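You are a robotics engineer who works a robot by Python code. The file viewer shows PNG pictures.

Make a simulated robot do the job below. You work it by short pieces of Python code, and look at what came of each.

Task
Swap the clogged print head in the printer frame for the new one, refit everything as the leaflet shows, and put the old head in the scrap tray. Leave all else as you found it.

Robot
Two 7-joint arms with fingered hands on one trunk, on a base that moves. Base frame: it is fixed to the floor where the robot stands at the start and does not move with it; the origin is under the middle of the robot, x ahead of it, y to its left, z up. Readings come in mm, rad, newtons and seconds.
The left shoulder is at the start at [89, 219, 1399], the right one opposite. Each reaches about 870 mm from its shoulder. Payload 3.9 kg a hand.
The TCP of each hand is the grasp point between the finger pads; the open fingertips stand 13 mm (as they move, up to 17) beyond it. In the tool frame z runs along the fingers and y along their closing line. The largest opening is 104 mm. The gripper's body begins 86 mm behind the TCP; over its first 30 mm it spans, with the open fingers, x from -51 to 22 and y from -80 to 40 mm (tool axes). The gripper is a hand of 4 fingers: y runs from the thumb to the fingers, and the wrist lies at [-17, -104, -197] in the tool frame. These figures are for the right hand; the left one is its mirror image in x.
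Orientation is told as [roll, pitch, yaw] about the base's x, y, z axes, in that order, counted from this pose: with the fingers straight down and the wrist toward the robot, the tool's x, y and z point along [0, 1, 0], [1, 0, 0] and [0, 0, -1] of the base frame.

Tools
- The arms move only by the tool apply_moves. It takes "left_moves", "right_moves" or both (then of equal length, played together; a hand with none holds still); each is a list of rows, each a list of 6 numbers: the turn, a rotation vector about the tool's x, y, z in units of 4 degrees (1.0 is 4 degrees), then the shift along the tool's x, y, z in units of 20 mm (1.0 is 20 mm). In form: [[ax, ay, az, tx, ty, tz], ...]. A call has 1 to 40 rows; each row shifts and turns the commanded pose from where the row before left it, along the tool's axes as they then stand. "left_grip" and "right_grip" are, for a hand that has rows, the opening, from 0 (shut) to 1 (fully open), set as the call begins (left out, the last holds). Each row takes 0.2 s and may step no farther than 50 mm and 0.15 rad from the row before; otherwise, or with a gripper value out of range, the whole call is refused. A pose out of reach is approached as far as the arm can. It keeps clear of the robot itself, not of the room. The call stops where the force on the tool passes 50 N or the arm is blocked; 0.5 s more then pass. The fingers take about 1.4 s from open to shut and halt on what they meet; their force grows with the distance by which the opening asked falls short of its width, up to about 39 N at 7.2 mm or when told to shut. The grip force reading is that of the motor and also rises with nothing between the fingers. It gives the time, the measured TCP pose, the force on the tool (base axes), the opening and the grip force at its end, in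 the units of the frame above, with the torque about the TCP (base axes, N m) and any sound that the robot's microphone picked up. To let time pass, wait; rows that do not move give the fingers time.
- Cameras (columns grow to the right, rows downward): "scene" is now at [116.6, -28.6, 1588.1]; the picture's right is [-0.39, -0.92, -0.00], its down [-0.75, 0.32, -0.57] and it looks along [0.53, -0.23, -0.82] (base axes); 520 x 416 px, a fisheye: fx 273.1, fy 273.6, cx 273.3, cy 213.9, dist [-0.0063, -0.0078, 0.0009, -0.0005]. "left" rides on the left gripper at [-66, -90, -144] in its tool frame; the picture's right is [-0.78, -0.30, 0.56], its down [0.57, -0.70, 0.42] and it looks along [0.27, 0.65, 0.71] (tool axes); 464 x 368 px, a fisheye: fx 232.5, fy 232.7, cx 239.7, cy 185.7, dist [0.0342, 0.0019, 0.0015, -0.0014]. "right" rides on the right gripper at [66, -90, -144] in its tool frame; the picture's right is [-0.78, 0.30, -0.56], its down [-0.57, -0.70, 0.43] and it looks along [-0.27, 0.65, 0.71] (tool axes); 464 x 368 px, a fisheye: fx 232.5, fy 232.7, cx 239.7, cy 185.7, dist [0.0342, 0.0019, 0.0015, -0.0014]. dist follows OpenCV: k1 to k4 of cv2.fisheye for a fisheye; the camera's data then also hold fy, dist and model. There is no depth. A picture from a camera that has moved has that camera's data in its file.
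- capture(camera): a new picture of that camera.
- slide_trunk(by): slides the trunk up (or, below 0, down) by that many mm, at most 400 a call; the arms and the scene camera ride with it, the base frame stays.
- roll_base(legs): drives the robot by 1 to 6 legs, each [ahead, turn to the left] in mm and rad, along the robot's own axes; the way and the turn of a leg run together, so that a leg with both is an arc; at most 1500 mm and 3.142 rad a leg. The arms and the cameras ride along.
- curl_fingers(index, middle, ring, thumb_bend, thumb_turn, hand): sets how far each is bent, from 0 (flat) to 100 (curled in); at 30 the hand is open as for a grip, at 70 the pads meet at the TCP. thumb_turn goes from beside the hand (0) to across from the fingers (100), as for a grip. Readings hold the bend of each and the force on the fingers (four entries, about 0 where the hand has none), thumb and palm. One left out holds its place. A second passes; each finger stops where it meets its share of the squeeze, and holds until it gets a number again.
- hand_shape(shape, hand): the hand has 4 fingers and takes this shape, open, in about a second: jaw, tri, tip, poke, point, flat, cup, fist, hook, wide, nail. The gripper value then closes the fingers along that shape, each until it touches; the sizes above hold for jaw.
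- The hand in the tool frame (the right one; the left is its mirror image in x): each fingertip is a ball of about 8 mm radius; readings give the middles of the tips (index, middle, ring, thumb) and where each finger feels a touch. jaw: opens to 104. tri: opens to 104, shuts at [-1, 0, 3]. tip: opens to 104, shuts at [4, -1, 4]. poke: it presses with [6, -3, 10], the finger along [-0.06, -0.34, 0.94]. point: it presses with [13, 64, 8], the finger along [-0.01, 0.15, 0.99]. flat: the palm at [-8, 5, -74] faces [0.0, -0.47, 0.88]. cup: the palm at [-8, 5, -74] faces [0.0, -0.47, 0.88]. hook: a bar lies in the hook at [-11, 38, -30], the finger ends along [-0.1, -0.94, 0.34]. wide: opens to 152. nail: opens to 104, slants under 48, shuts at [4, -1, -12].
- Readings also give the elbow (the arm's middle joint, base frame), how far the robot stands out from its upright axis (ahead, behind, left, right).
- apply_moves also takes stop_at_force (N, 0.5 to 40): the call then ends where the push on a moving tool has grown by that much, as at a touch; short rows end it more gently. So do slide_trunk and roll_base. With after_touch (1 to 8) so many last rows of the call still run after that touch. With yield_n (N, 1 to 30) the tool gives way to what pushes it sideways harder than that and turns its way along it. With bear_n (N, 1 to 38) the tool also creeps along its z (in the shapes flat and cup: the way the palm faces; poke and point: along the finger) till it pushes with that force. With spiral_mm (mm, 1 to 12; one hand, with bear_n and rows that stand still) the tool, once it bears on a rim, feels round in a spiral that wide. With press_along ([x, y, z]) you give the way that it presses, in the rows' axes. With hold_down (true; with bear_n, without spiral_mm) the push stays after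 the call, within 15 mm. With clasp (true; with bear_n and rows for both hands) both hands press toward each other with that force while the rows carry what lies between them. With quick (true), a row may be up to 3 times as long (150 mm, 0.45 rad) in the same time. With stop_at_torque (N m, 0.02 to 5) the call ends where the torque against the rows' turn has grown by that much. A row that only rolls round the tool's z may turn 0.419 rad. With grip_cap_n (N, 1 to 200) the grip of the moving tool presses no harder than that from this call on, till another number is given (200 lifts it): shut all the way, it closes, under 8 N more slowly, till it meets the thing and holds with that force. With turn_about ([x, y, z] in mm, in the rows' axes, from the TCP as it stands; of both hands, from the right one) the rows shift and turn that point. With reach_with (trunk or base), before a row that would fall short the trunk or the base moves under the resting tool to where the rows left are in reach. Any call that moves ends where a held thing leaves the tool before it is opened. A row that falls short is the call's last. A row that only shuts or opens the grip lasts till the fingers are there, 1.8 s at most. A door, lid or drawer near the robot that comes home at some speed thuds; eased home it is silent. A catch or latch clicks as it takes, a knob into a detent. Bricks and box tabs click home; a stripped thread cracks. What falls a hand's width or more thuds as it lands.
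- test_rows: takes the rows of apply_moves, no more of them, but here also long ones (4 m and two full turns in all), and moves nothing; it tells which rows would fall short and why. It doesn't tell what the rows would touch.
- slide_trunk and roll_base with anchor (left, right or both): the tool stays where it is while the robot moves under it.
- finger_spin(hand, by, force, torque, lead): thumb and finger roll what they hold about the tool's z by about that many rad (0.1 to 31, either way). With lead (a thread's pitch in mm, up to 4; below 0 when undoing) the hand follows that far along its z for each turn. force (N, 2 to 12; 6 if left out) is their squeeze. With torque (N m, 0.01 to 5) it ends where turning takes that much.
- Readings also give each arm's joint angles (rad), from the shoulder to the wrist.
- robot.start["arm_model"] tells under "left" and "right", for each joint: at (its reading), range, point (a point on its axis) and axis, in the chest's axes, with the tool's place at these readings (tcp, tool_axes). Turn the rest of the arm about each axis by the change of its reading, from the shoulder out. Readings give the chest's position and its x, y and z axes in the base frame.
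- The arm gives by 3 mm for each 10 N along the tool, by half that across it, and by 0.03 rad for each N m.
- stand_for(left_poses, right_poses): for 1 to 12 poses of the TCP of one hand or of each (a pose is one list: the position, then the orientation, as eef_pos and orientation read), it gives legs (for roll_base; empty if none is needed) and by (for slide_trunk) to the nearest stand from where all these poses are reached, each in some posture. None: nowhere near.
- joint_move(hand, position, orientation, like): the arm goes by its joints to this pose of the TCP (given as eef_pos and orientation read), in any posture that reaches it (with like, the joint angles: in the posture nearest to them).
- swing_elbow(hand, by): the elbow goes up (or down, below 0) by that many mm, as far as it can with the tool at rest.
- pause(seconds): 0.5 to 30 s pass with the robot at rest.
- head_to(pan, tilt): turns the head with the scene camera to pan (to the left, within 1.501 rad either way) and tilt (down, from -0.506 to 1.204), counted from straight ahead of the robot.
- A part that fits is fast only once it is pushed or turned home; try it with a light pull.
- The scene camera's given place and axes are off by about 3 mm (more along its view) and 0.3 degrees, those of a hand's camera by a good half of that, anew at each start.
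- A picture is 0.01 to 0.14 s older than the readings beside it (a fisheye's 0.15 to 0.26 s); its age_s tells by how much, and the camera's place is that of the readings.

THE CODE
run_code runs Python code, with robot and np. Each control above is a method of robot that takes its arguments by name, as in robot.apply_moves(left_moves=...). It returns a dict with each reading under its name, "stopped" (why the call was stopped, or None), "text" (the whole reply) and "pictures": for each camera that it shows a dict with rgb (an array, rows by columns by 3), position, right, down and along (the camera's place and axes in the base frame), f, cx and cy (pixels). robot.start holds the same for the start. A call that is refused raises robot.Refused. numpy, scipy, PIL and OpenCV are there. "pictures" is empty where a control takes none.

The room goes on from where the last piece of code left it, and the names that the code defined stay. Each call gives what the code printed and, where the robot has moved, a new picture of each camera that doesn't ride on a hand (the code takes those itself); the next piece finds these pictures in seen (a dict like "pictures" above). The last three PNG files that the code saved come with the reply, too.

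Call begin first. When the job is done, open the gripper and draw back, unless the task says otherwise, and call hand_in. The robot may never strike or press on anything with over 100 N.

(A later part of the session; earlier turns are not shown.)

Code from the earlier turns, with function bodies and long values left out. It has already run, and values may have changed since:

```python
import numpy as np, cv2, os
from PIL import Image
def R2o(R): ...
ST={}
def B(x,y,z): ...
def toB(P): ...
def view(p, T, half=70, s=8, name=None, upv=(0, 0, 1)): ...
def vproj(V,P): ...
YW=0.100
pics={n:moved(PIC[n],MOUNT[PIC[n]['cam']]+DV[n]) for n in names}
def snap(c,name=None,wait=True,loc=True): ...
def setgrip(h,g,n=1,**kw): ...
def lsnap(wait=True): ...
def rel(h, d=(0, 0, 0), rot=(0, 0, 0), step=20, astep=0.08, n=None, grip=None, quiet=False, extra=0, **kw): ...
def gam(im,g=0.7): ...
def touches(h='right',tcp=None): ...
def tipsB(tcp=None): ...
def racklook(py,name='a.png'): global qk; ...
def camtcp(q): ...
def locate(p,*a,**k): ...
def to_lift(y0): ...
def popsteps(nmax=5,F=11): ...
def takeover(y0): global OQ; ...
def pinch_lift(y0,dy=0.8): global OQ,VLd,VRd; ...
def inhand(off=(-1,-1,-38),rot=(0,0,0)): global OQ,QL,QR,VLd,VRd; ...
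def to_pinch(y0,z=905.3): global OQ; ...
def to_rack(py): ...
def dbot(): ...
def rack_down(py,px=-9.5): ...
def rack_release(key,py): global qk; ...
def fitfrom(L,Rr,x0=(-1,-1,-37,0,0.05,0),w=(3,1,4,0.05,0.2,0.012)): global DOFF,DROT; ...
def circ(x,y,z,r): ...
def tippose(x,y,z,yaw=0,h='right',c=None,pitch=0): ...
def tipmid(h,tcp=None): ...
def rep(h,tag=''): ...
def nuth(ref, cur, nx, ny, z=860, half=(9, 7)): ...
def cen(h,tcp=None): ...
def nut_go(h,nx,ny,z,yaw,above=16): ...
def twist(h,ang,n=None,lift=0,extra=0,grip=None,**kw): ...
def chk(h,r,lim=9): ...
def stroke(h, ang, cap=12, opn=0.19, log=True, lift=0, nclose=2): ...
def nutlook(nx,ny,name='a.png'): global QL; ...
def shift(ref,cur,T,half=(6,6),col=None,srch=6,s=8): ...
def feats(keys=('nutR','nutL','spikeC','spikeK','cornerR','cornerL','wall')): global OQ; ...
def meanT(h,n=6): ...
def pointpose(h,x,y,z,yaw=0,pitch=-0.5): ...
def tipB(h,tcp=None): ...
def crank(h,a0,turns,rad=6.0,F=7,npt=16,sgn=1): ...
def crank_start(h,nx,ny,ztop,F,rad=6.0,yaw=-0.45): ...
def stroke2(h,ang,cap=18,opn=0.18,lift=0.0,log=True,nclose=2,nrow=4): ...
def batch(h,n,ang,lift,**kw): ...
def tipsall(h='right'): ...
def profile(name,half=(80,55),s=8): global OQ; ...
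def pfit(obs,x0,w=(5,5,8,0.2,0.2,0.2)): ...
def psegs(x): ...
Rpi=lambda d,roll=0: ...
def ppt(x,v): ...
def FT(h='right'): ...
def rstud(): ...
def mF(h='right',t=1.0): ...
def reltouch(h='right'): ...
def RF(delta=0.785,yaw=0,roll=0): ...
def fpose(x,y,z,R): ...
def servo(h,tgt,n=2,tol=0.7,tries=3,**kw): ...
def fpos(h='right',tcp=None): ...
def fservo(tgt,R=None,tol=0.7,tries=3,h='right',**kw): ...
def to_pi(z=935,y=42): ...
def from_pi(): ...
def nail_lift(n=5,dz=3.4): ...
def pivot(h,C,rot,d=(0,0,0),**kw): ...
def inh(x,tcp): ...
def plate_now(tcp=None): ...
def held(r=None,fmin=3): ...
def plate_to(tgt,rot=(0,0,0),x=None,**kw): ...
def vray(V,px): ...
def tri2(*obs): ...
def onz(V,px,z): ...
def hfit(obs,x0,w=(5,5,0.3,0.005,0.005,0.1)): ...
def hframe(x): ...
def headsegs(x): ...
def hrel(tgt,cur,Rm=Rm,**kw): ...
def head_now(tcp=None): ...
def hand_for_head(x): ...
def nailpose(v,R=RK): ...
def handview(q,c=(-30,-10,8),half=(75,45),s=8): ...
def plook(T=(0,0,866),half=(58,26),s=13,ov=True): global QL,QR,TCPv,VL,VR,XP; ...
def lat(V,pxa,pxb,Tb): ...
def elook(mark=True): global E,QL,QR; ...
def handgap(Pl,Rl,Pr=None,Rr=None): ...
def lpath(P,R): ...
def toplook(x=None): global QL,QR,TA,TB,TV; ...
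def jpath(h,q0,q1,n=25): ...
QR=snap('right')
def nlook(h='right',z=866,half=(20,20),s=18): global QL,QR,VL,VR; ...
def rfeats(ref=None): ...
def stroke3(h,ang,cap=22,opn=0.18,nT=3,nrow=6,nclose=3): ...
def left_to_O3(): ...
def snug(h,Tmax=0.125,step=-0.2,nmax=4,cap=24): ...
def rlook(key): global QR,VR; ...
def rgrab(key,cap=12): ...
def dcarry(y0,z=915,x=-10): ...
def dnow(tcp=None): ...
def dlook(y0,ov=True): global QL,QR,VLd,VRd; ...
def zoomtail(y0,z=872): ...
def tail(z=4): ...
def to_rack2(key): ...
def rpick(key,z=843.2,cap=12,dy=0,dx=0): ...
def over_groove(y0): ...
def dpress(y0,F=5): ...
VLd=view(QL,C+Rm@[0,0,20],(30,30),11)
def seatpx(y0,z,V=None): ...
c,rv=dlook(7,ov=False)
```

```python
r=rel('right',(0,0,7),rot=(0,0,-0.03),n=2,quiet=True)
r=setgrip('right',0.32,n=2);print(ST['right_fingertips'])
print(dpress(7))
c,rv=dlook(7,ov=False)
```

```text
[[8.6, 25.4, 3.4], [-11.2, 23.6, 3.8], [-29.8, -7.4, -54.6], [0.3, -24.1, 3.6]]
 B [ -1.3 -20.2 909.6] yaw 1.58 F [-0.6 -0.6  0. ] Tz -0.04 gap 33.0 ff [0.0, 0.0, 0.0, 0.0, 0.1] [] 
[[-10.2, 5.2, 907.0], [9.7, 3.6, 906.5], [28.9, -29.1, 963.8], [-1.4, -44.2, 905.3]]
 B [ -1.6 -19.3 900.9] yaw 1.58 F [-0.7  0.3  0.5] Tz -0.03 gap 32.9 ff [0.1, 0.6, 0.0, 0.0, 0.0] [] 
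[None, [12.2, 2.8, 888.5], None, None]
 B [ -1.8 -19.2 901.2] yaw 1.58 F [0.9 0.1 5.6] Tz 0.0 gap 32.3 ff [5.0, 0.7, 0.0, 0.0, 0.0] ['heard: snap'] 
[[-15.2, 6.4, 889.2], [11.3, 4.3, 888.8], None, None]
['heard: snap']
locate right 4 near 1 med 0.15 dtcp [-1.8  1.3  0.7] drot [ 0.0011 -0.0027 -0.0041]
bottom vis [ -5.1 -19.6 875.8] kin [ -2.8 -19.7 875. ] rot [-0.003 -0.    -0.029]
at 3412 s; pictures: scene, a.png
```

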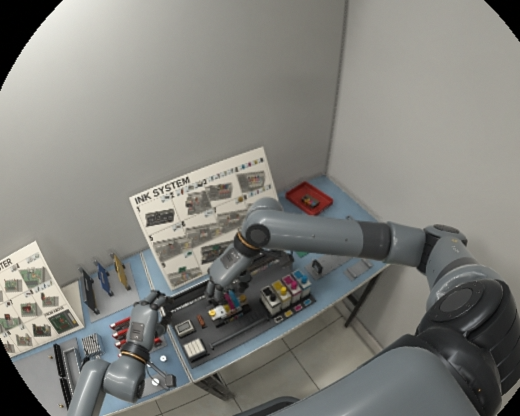

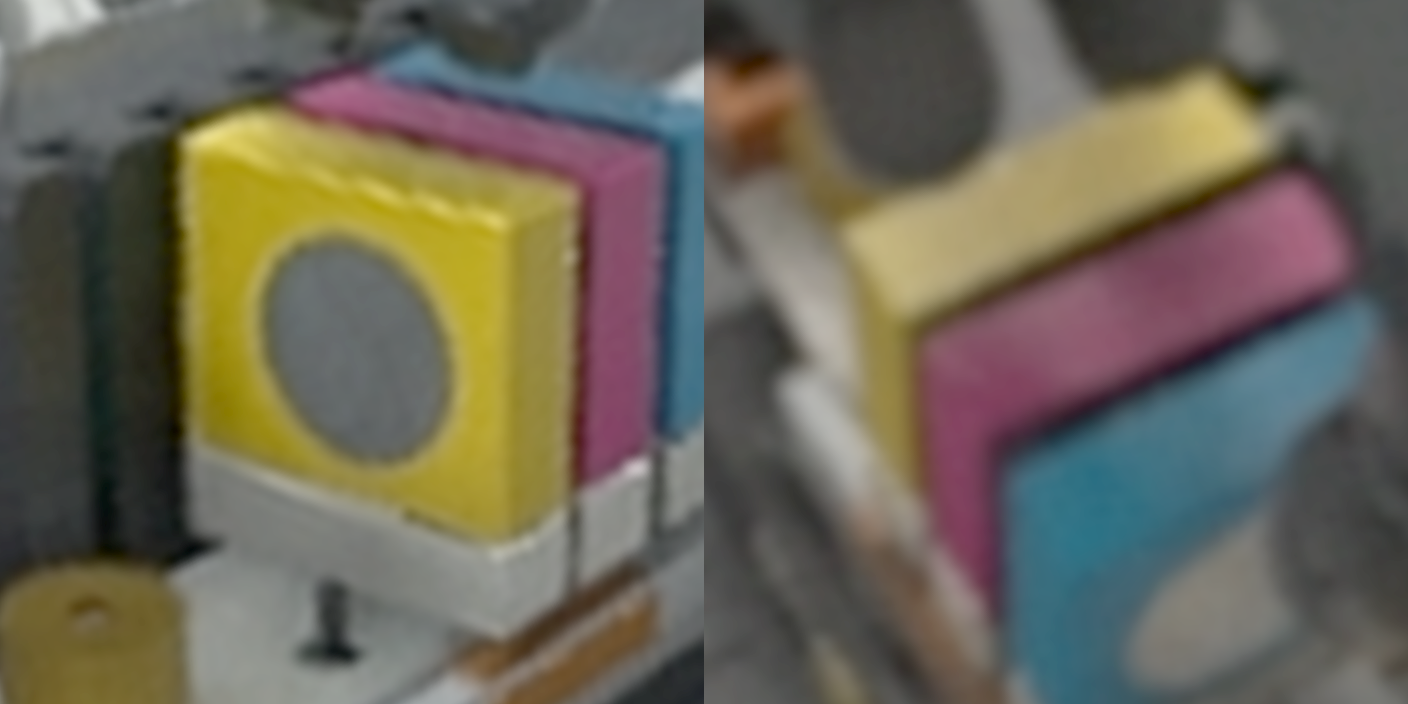

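```python
r=rel('right',(0,0,40),n=3,quiet=True,grip=0.168)
to_rack2('K')
```

```text
locate right 23 near 2 med 0.25 dtcp [-2.1  1.4  0.1] drot [ 0.0009  0.003  -0.0014]
vis [ -10.2 -285.2  880.4] kin [  -8.9 -286.   880. ]
at 3419 s; pictures: scene, a.png
```

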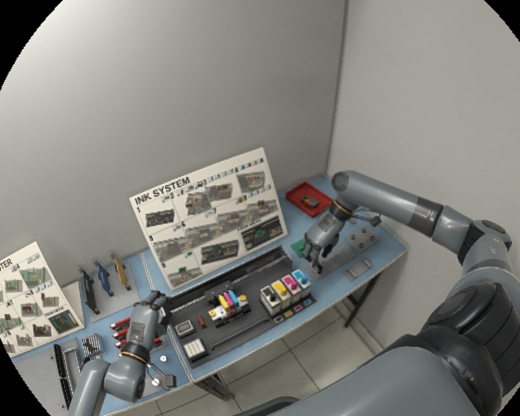

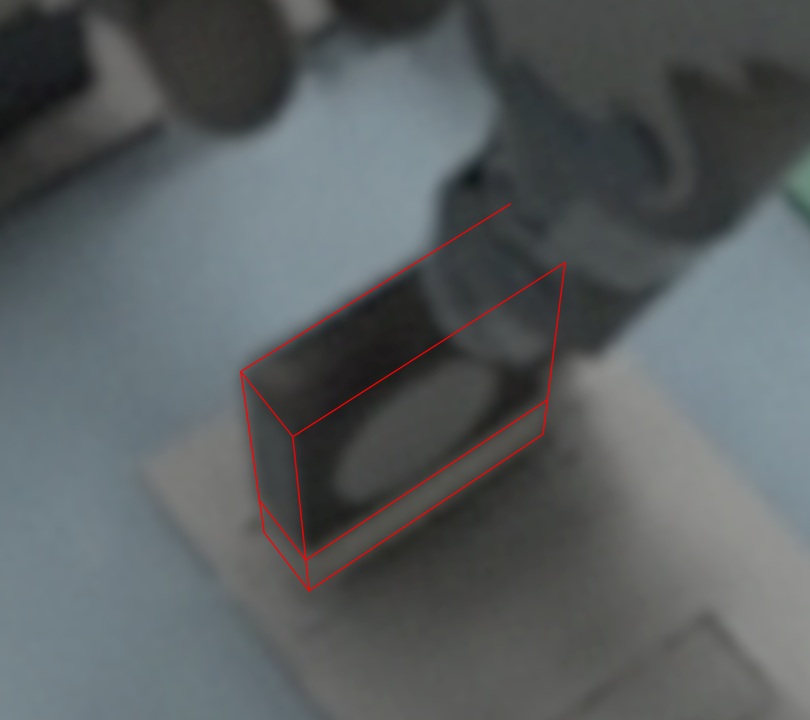

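```python
rpick('K',dy=0.3,dx=0)
dcarry(21+1.5,z=935,x=-1)
inhand(off=(0.5,-2,-38.2),rot=(-0.03,0,0));print(toB(QR['tcp'][0]),R2o(QR['tcp'][1])-[0,0,YW])
```

```text
[  -9.8 -285.3  860.2]
 B [  -8.2 -287.8  843. ] yaw 1.58 F [ 0.8  0.  -0.5] Tz -0.02 gap 17.7 ff [0.0, 0.0, 0.0, 0.0, 0.0] [] 
[ -10.8 -285.1  843.5]
 B [  -8.2 -288.   843.1] yaw 1.58 F [-0.9 -0.2 -0.1] Tz -0.01 gap 7.8 ff [5.8, 4.8, 0.1, 0.0, 10.7] [] 
[[8.0, 11.0, 4.2], [-11.0, 10.5, 3.8], [-30.6, -5.2, -62.0], [0.1, -11.5, 1.8]] [[8.4, 6.0, 3.8], [-11.6, 6.3, 3.2], None, [0.4, -4.6, 3.2]]
 B [  -8.9 -286.2  859. ] yaw 1.58 F [ 0.4 -0.4  0. ] Tz -0.01 gap 7.8 ff [5.7, 5.0, 0.0, 0.0, 10.6] [] 
 B [ -10.7 -287.   877.7] yaw 1.58 F [-1.1  0.4 -0.2] Tz 0.0 gap 7.8 ff [5.6, 4.8, 0.0, 0.0, 10.5] [] 
[[8.0, 11.0, 4.2], [-11.0, 10.5, 3.8], [-30.2, -4.8, -63.9], [0.1, -11.5, 1.8]]
locate right 25 near 3 med 0.27 dtcp [-1.8  2.   0. ] drot [-0.0005  0.0006 -0.0035]
vis [ -11.2 -285.5  878.9] kin [ -10.8 -287.1  877.4]
 B [ -0.5  21.7 935.4] yaw 1.57 F [-0.5 -0.1 -0.3] Tz 0.02 gap 6.9 ff [6.0, 4.6, 0.0, 0.0, 10.7] [] 
[0.588, 0.874, -0.876, 2.068, 1.377, -1.115, -0.642] [339.9, -414.6, 1142.5]
locate left 29 near 1 med 0.08 dtcp [-0.7 -2.2  0.7] drot [0.002  0.0013 0.0005]
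locate right 6 near 0 med 0.11 dtcp [ 0.2  1.1 -0.2] drot [ 0.0017 -0.0005  0.0018]
[ -0.90966509  22.03013969 934.35478545] [-0.00107945 -0.00017674  1.57461439]
at 3437 s; pictures: scene, a.png, b.png
```

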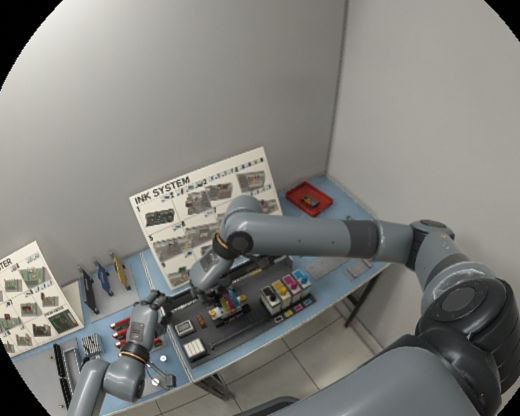

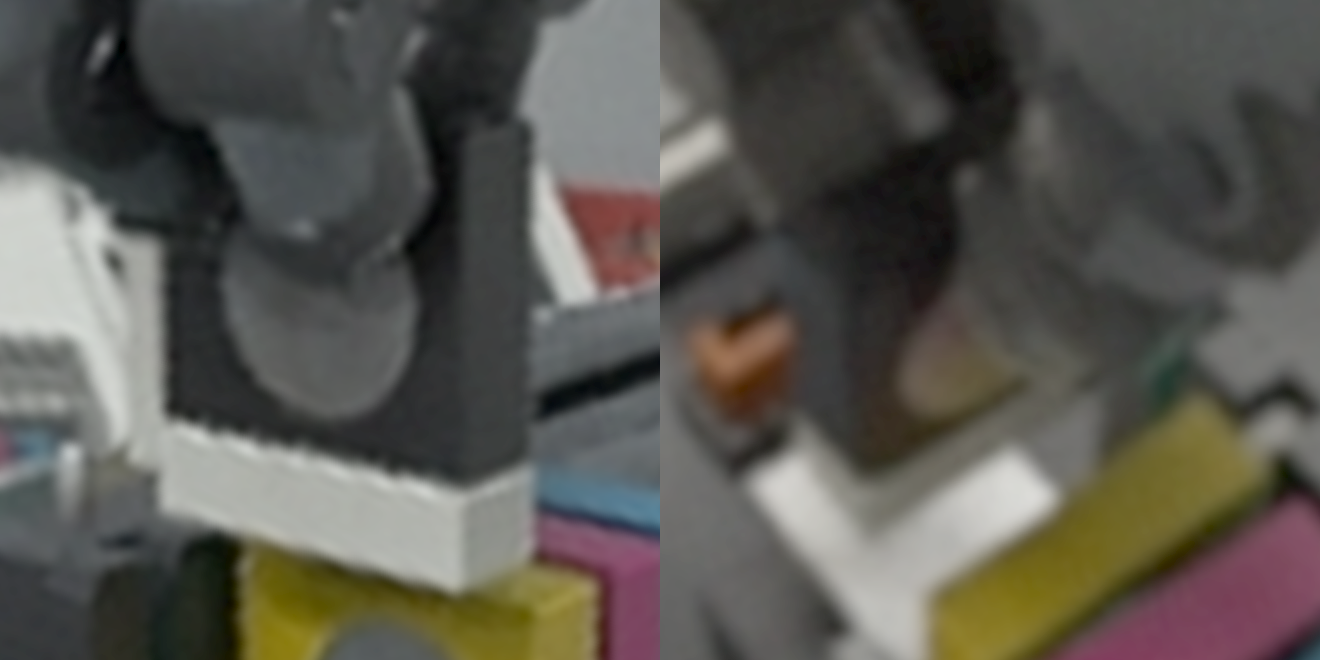

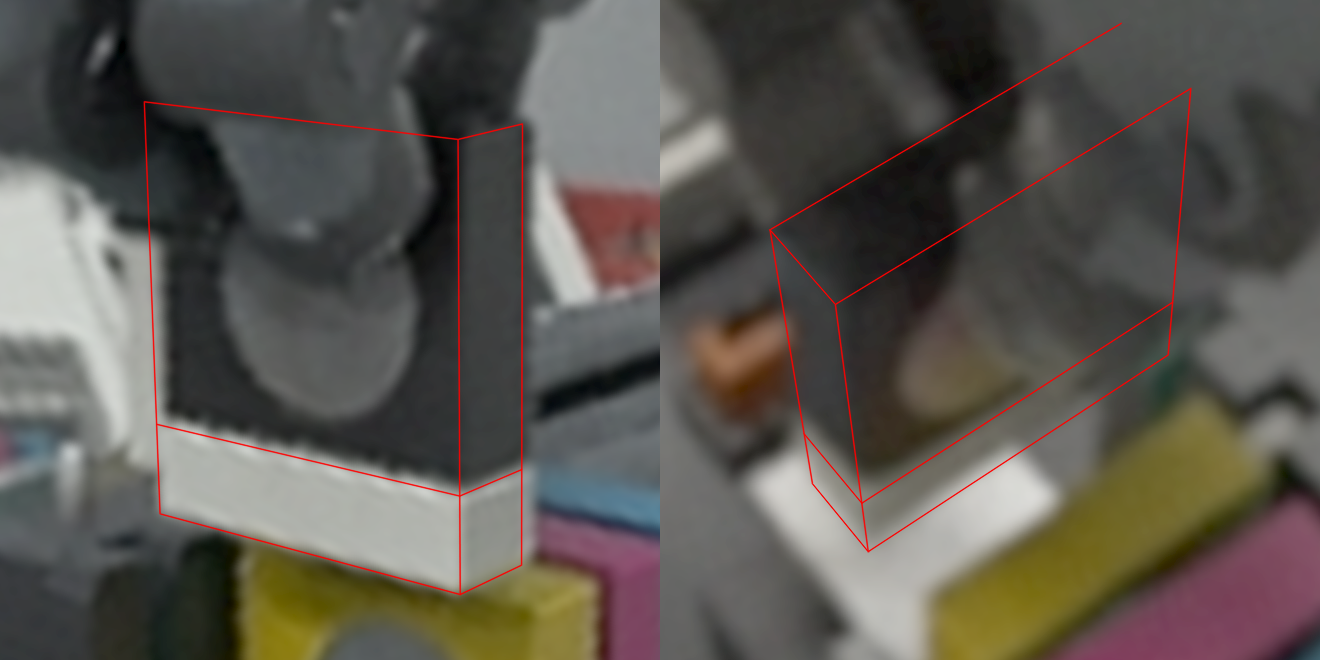

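```python
fitfrom({'oFL':(462,592),'oFR':(531,558),'bFL':(464,490),'bFR':(531,463),'bBL':(165,418),'tFR':(530,122),'tFL':(466,138),'oBL':(161,512)},{'tFL':(115,222),'tFR':(180,295),'bFR':(205,478),'oFR':(210,532)},x0=(0.5,-1,-38.2,0,0,0),w=(3,2,4,0.05,0.1,0.03))
over_groove(21)
```

```text
dims [ 4.46  9.22 39.71]
[[  0.287  -1.901 -37.672  -0.021   0.009  -0.003]]
res [-0.  -0.5 -0.9  0.1 -0.3 -0.5 -0.9 -0.2 -0.6 -0.1 -0.8 -0.3 -0.7 -0.5  0.1 -0.2 -0.2  0.5 -0.3  0.6 -0.6  1.7 -0.6  1.4]
[ -0.6  20.1 896.7] [-0.02   0.008  0.001] [ 25.7  20.2 900.5]
 B [ -1.2  20.3 928.4] yaw 1.57 F [-0.5  0.7 -0.7] Tz 0.0 gap 6.9 ff [6.0, 4.7, 0.0, 0.1, 10.6] [] 
locate right 7 near 0 med 0.11 dtcp [-0.5  1.  -0.9] drot [0.0004 0.0021 0.0026]
bottom vis [ -0.9  20.5 890.1] kin [ -0.6  19.4 890.6] rot [0.003 0.003 0.002]
tail [ 25.3  20.5 894. ]
at 3439 s; pictures: scene, b.png, a.png
```

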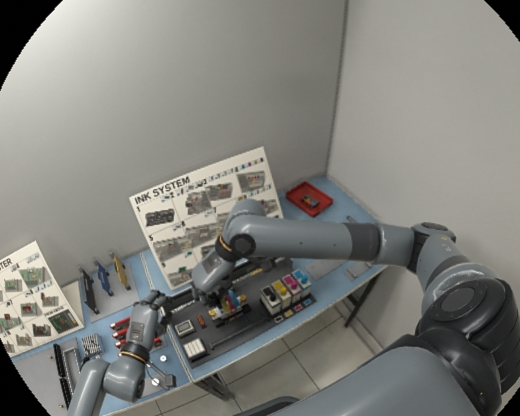

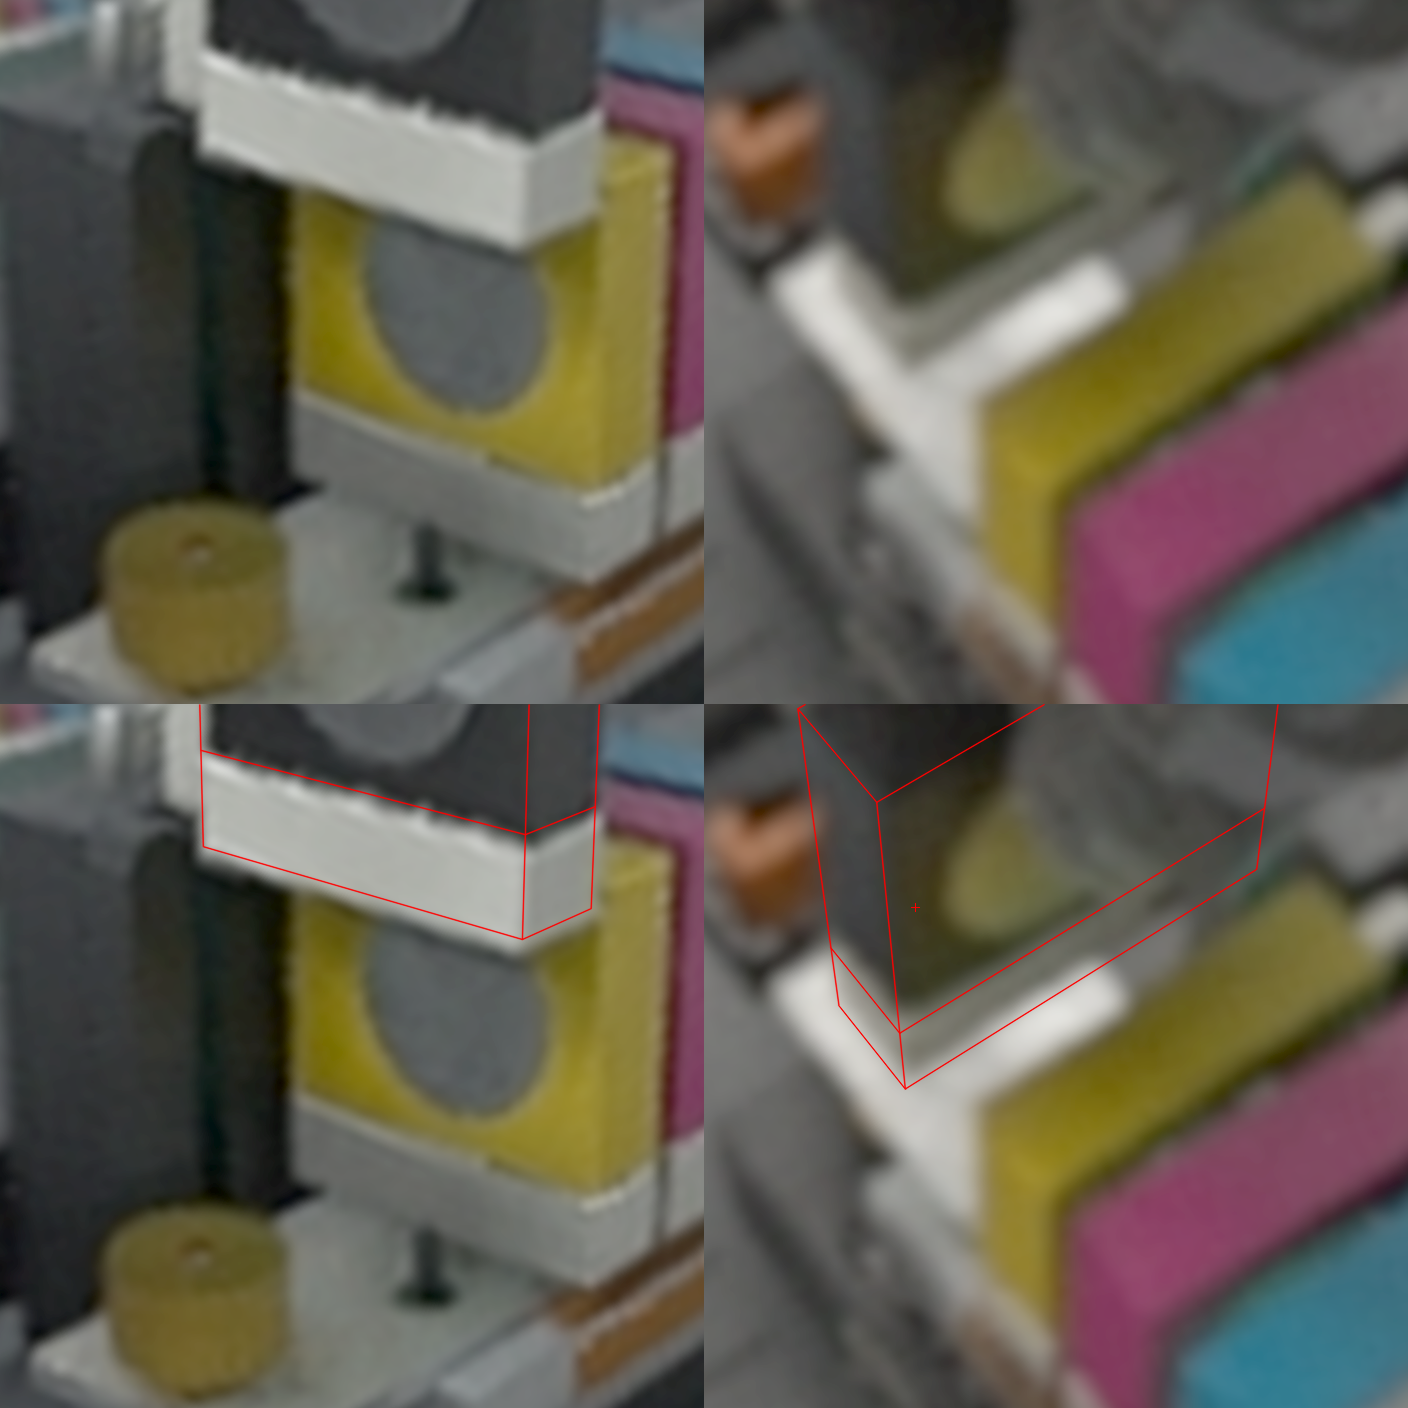

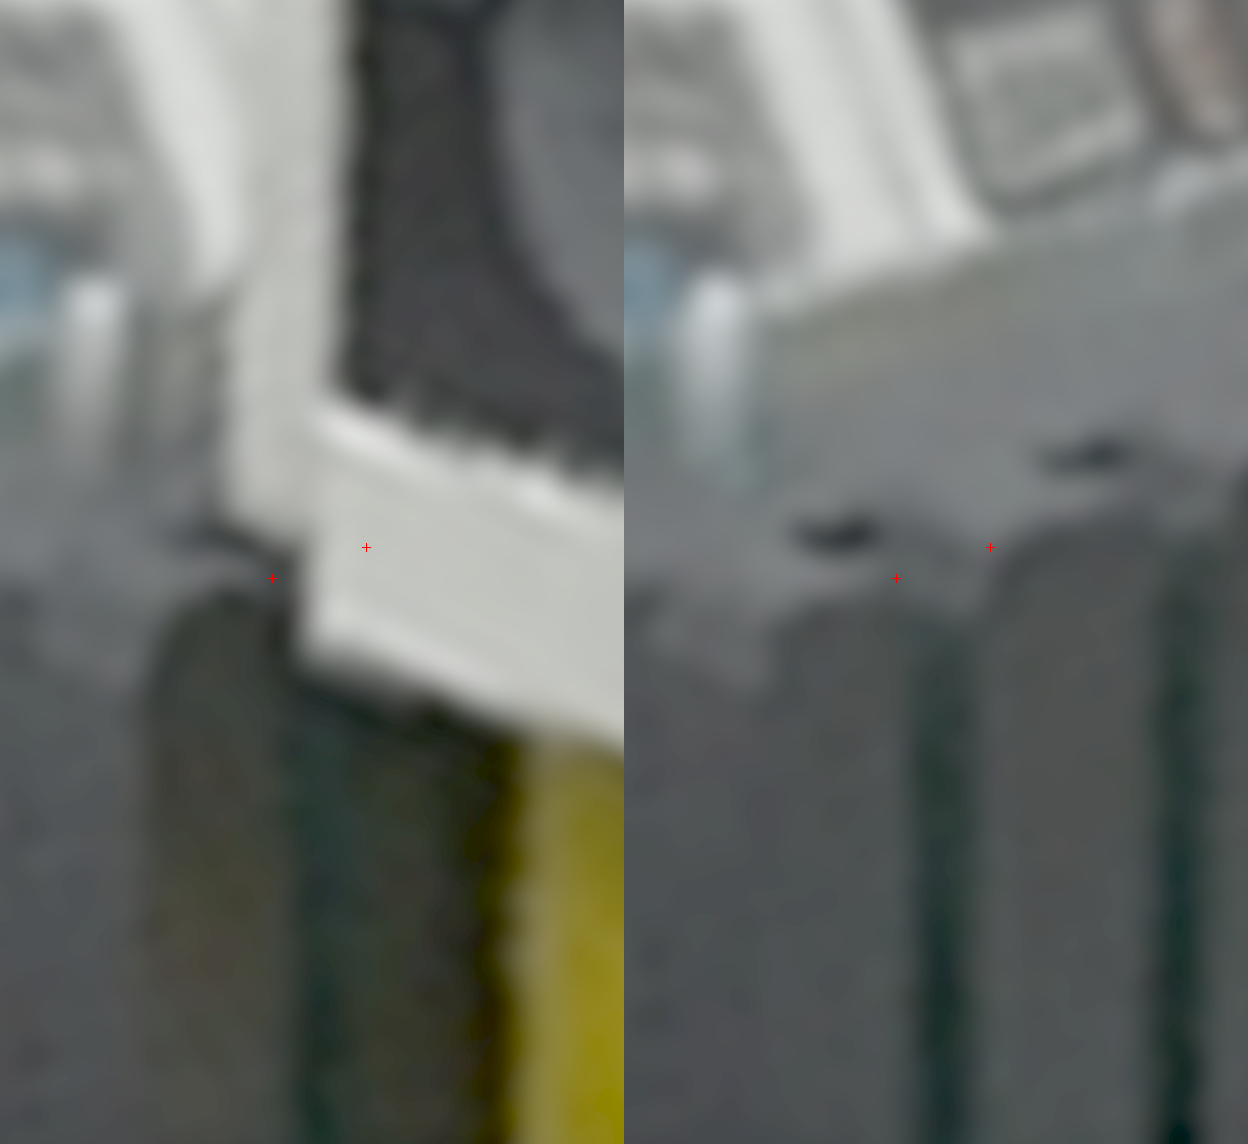

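```python
r=rel('right',(0.2,0.3,-1),n=2,quiet=True)
r=rel('right',(0,0,-10),n=10,stop_at_force=2.2,quiet=True,extra=1);rep('right')
c,rv=dlook(21,ov=False);Image.open('a.png').save('b.png');print('tail',tail().round(1),seatpx(21,c[2]));V=zoomtail(21,z=885)
```

```text
B [ -1.7  21.4 917.5] yaw 1.57 F [ 0.3  0.3 -0.7] Tz -0.02 gap 6.9 ff [6.1, 4.5, 0.0, 0.0, 11.1] [] 
locate right 7 near 0 med 0.14 dtcp [ 0.  -0.1 -0.6] drot [-0.0004  0.0015  0.001 ]
bottom vis [ -1.2  21.  878.9] kin [ -1.1  20.4 879.7] rot [0.002 0.003 0.002]
tail [ 25.1  21.  882.9] [[497.0, 354.0], [565.0, 320.0], [188.0, 252.0]]
at 3443 s; pictures: scene, b.png, a.png
```

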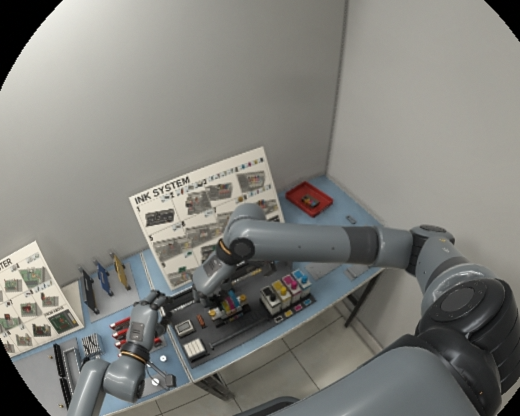

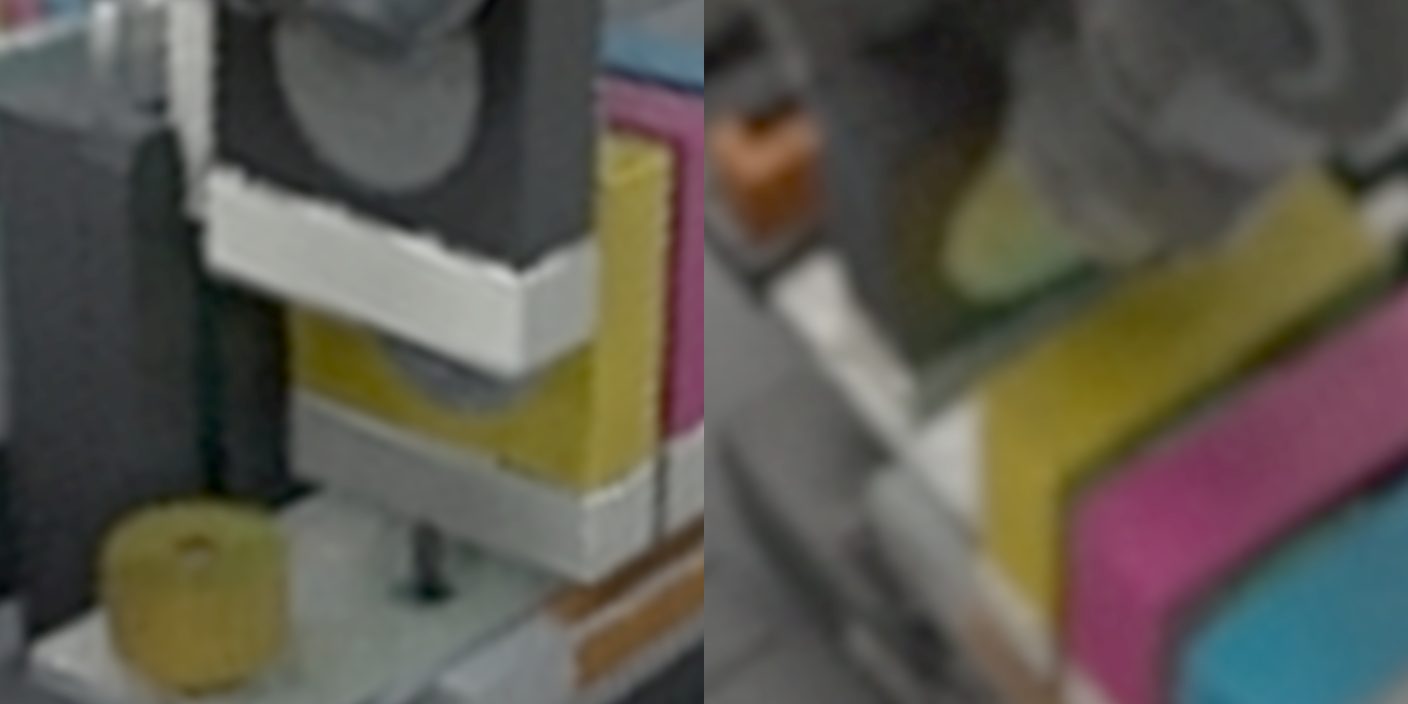

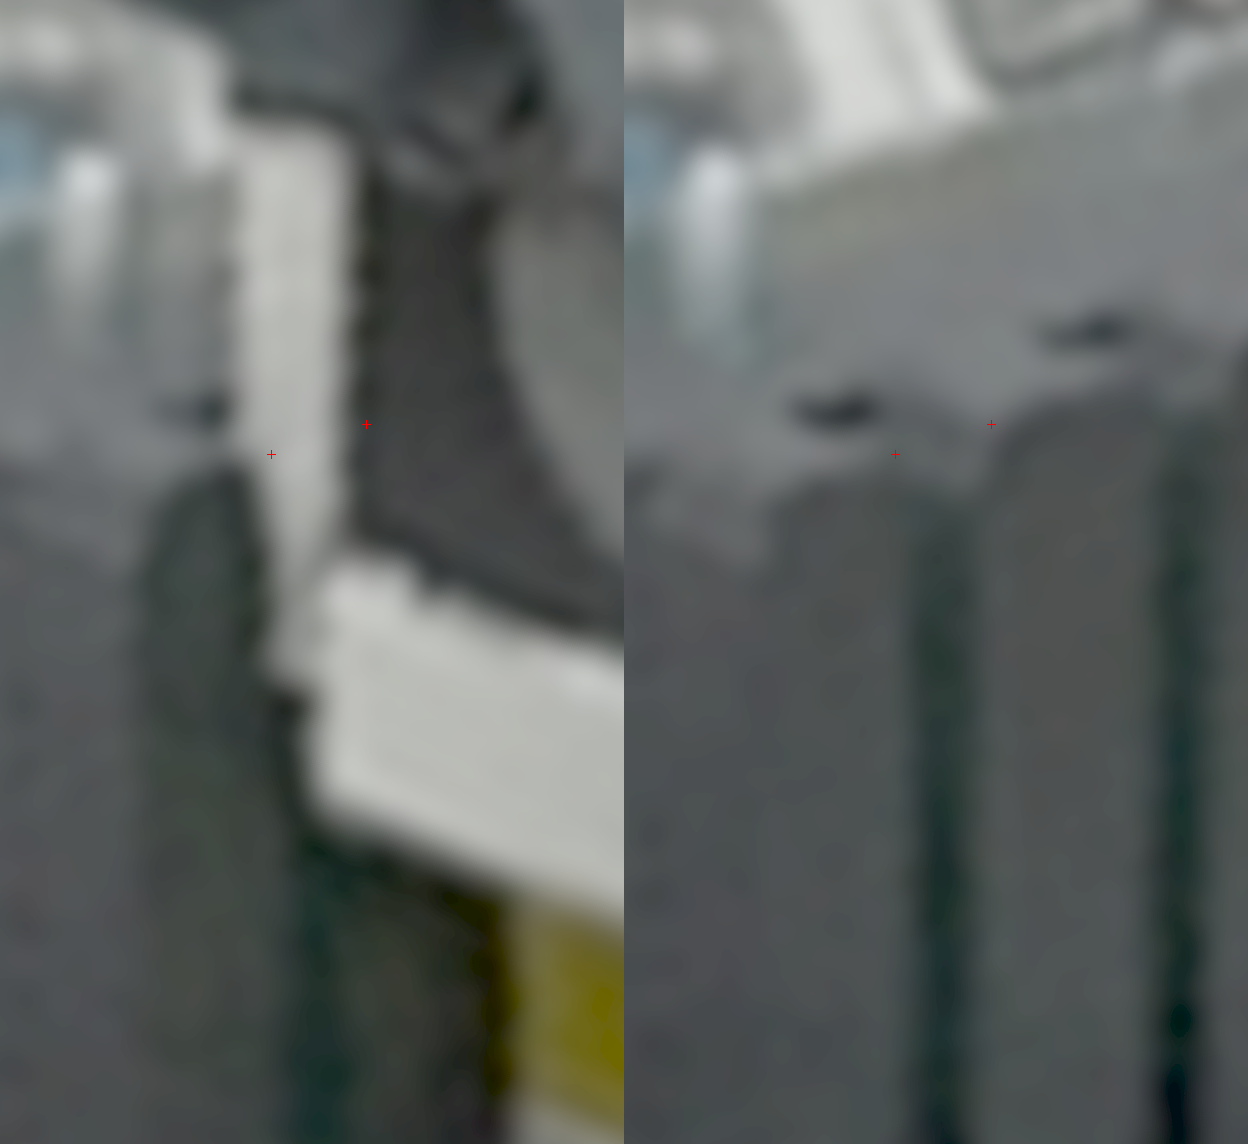

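```python
r=rel('right',(2.4,0,-5),n=5,stop_at_force=3,quiet=True);rep('right')
r=rel('right',(0,0,-11),n=12,stop_at_force=2.2,quiet=True,extra=1);rep('right');print(touches(),reltouch())
c,rv=dlook(21,ov=False);print('tail',tail().round(1),seatpx(21,c[2]))
```

```text
B [  0.9  22.  912.7] yaw 1.57 F [ 0.4  0.1 -0.4] Tz -0.04 gap 6.9 ff [6.0, 4.6, 0.0, 0.1, 11.0] [] 
 B [  0.1  21.4 901.7] yaw 1.57 F [-0.4 -0.5  0.3] Tz -0.03 gap 7.0 ff [5.9, 4.8, 0.1, 0.0, 11.5] [] stopped in row 12 (right hand): the force on the tool changed by as much as was asked; the commanded pose now lies on the row's line, as far along as the tool got
[[-7.4, 27.0, 898.5], [11.5, 26.5, 898.7], None, [-0.2, 15.4, 898.7]] [[-0.4, -5.5, -0.9], [-0.4, -5.8, 0.1], None, [0.8, 5.6, 0.2]]
locate right 6 near 0 med 0.21 dtcp [-0.9  0.2 -0.1] drot [-0.0006 -0.0006  0.0012]
bottom vis [  1.4  21.2 865. ] kin [  0.8  20.4 864. ] rot [0.    0.    0.001]
tail [ 27.6  21.3 869. ] [[493.0, 502.0], [559.0, 465.0], [192.0, 389.0]]
at 3448 s; pictures: scene, a.png
```

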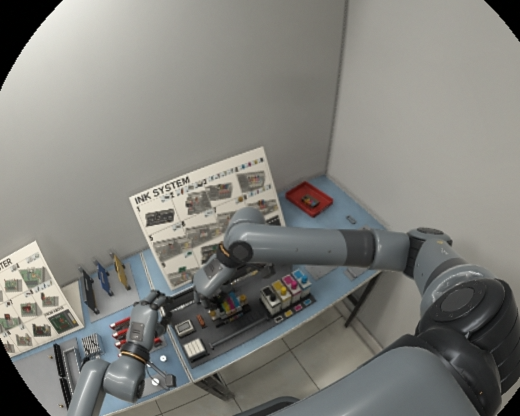

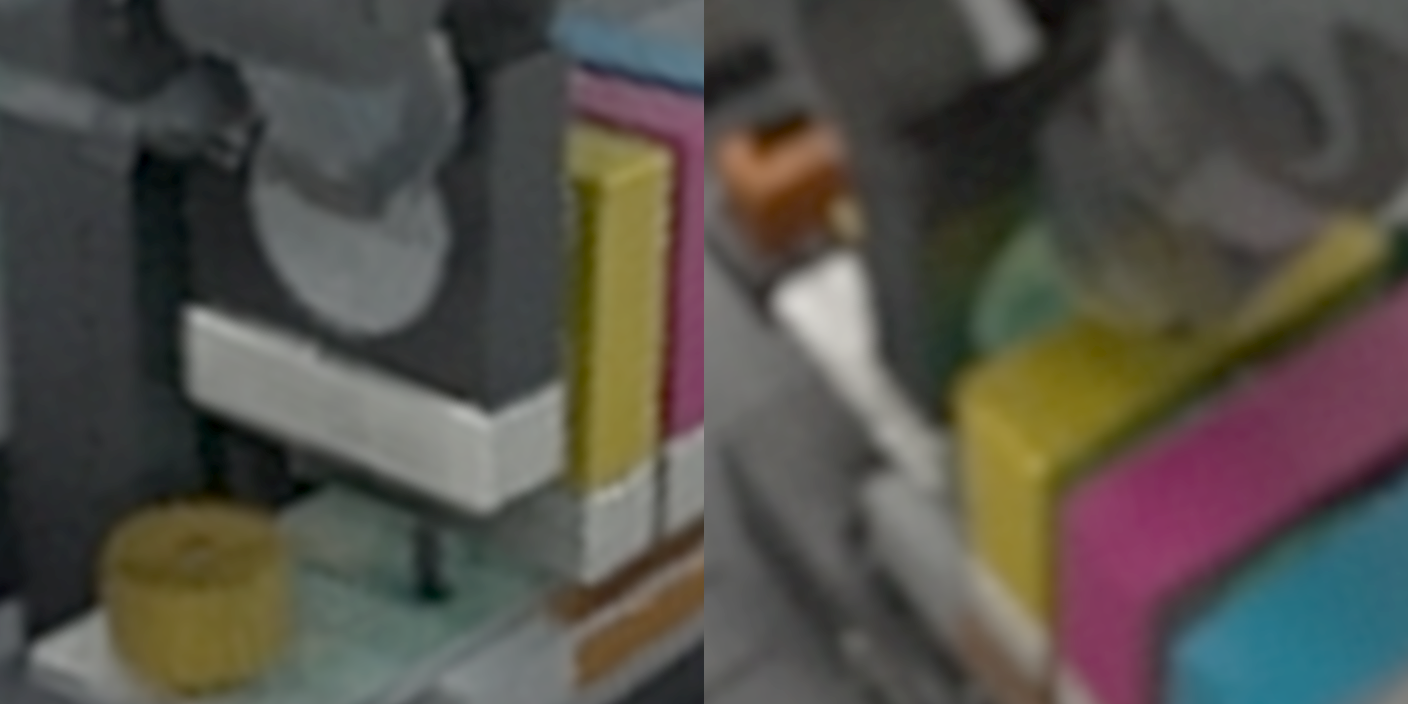

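```python
r=rel('right',(0,0,0.8),n=1,quiet=True,extra=1);rep('right')
r=setgrip('right',0.168,n=4);rep('right')
c,rv=dlook(21,ov=False);print(seatpx(21,850.5))
```

```text
B [ -0.3  22.2 903.7] yaw 1.57 F [ 0.2 -1.1 -0.4] Tz -0.01 gap 7.0 ff [5.9, 4.5, 0.0, 0.1, 11.0] [] 
 B [ -0.4  22.6 903.9] yaw 1.57 F [ 0.2 -0.7  0. ] Tz 0.02 gap 15.1 ff [0.0, 0.0, 0.0, 0.0, 0.0] [] 
locate right 5 near 0 med 0.11 dtcp [-1.2  0.6 -0.4] drot [-0.0004  0.0002  0.0021]
bottom vis [  1.3  22.2 865.8] kin [  0.1  21.5 866.2] rot [ 0.003  0.002 -0.   ]
[[489.0, 648.0], [554.0, 608.0], [196.0, 525.0]]
at 3450 s; pictures: scene, a.png
```

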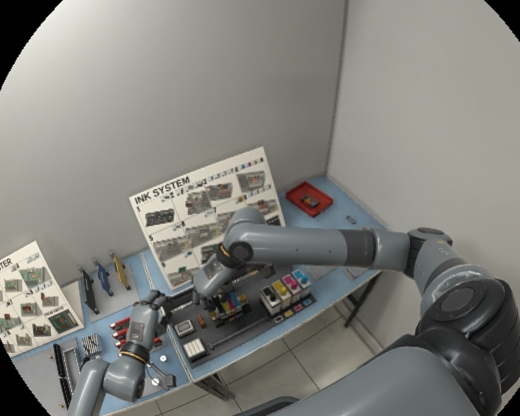

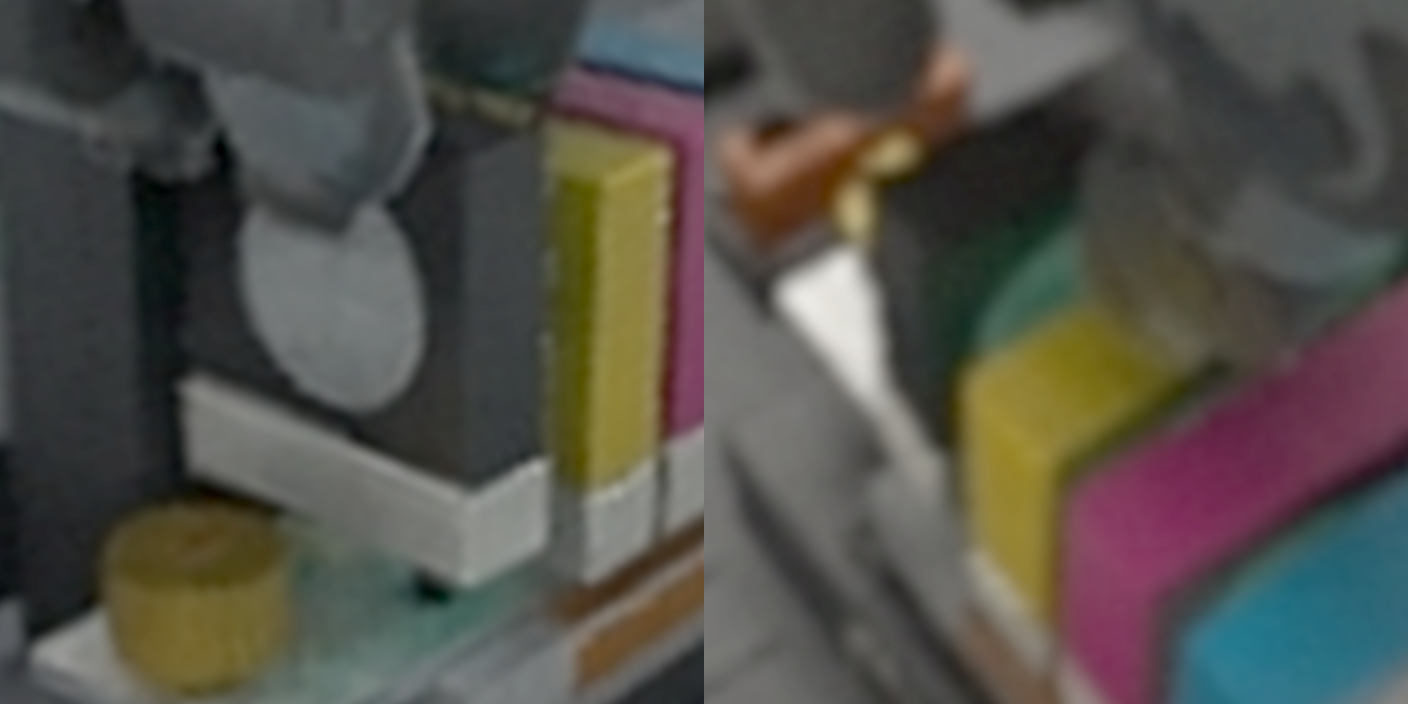

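```python
print(tipsall())
for i in range(6):
    r=rel('right',(0,-2.5 if i==0 else -1.2,0),n=3,stop_at_force=2.2,quiet=True,extra=1);rep('right')
    ff=ST['right_finger forces']
    q=lsnap(False);V=view(q,B(3,21,872),(32,32),11);g=V['im'].astype(float).mean(2)
    print('probe',g[600:630,470:540].mean().round(),g[500:540,470:540].mean().round())
    if i==0:g0=g
    ch=np.abs(g-g0)[380:660,180:560].mean();print('change',ch.round(1))
    if max(ff[0],ff[1])>0.5 or r['stopped'] or ch>9: break
c,rv=dlook(21,ov=False)
```

```text
[[-8.4, 39.4, 900.3], [10.1, 39.0, 900.3], [29.9, 14.5, 957.4], [-0.3, 4.6, 901.2]]
 B [  0.1  20.4 903.1] yaw 1.57 F [ 0.3 -0.8 -0.9] Tz 0.02 gap 15.1 ff [0.0, 0.0, 0.0, 0.0, 0.0] [] 
probe 47.0 95.0
change 0.0
 B [  0.8  18.8 903.1] yaw 1.57 F [ 0.3 -0.4  0.7] Tz 0.03 gap 15.1 ff [0.0, 0.0, 0.0, 0.0, 0.0] [] 
probe 51.0 106.0
change 5.2
 B [  1.1  17.7 903.5] yaw 1.57 F [0.7 1.4 0.6] Tz -0.03 gap 16.1 ff [0.1, 0.0, 0.1, 0.0, 0.2] [] 
probe 90.0 25.0
change 23.3
locate right 4 near 0 med 0.18 dtcp [-0.4  1.4 -0.4] drot [0.0011 0.0002 0.002 ]
bottom vis [  2.4  17.3 865.2] kin [  1.7  16.7 865.8] rot [0.002 0.001 0.002]
at 3454 s; pictures: scene, a.png
```

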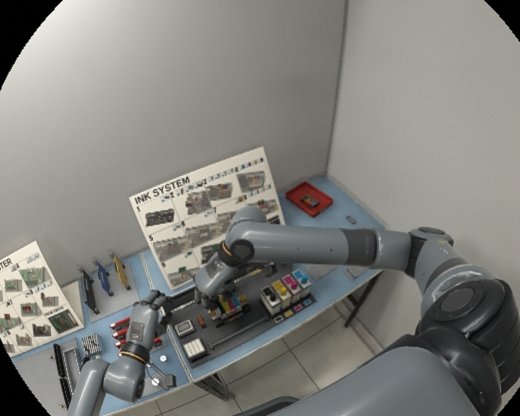

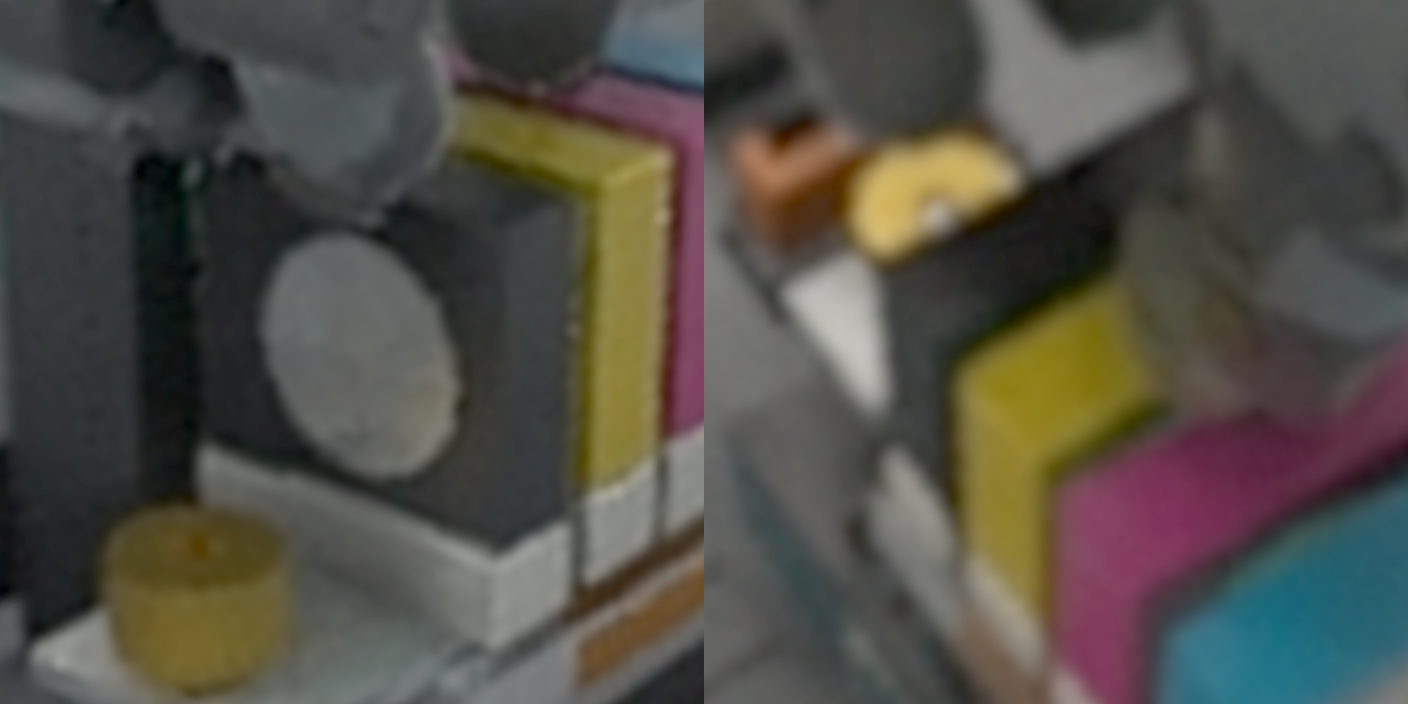

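```python
r=rel('right',(0,0,7),n=2,quiet=True)
r=setgrip('right',0.45,n=2);print(ST['right_fingertips'])
print(dpress(21))
r=rel('right',(0,-30,50),n=5,quiet=True)
OQ=snap('left');pics['dampers_in']=OQ
V=view(OQ,B(3,0,868),(60,40),10);Image.fromarray(gam(V['im'],0.7)).save('a.png')
```

```text
[[10.1, 31.3, 3.8], [-11.5, 31.4, 4.8], [-30.7, -6.8, -53.5], [-0.3, -32.0, 2.8]]
 B [ -3.2 -10.6 909.2] yaw 1.57 F [-0.3 -1.1  0. ] Tz 0.01 gap 45.7 ff [0.0, 0.0, 0.0, 0.0, 0.0] [] 
[[-13.3, 20.8, 906.1], [8.3, 20.9, 905.2], [27.2, -18.6, 962.7], [-2.8, -42.5, 905.7]]
 B [ -1.5 -11.6 902.3] yaw 1.57 F [-0.5 -0.   1.3] Tz -0.03 gap 45.6 ff [1.4, 0.0, 0.1, 0.0, 0.0] ['heard: snap'] stopped in row 11 (right hand): the force on the tool changed by as much as was asked; the commanded pose now lies on the row's line, as far along as the tool got
[[-15.5, 22.5, 889.7], None, None, None]
 B [ -2.2 -11.1 901. ] yaw 1.57 F [-1.4 -1.1  7.2] Tz 0.0 gap 47.2 ff [6.0, 0.8, 0.0, 0.0, 0.0] [] 
[[-16.4, 21.3, 890.3], [6.4, 18.4, 890.2], None, None]
['heard: snap']
locate left 56 near 1 med 0.09 dtcp [-0.5 -2.1  0.7] drot [0.002  0.0012 0.0006]
at 3466 s; pictures: scene, a.png
```

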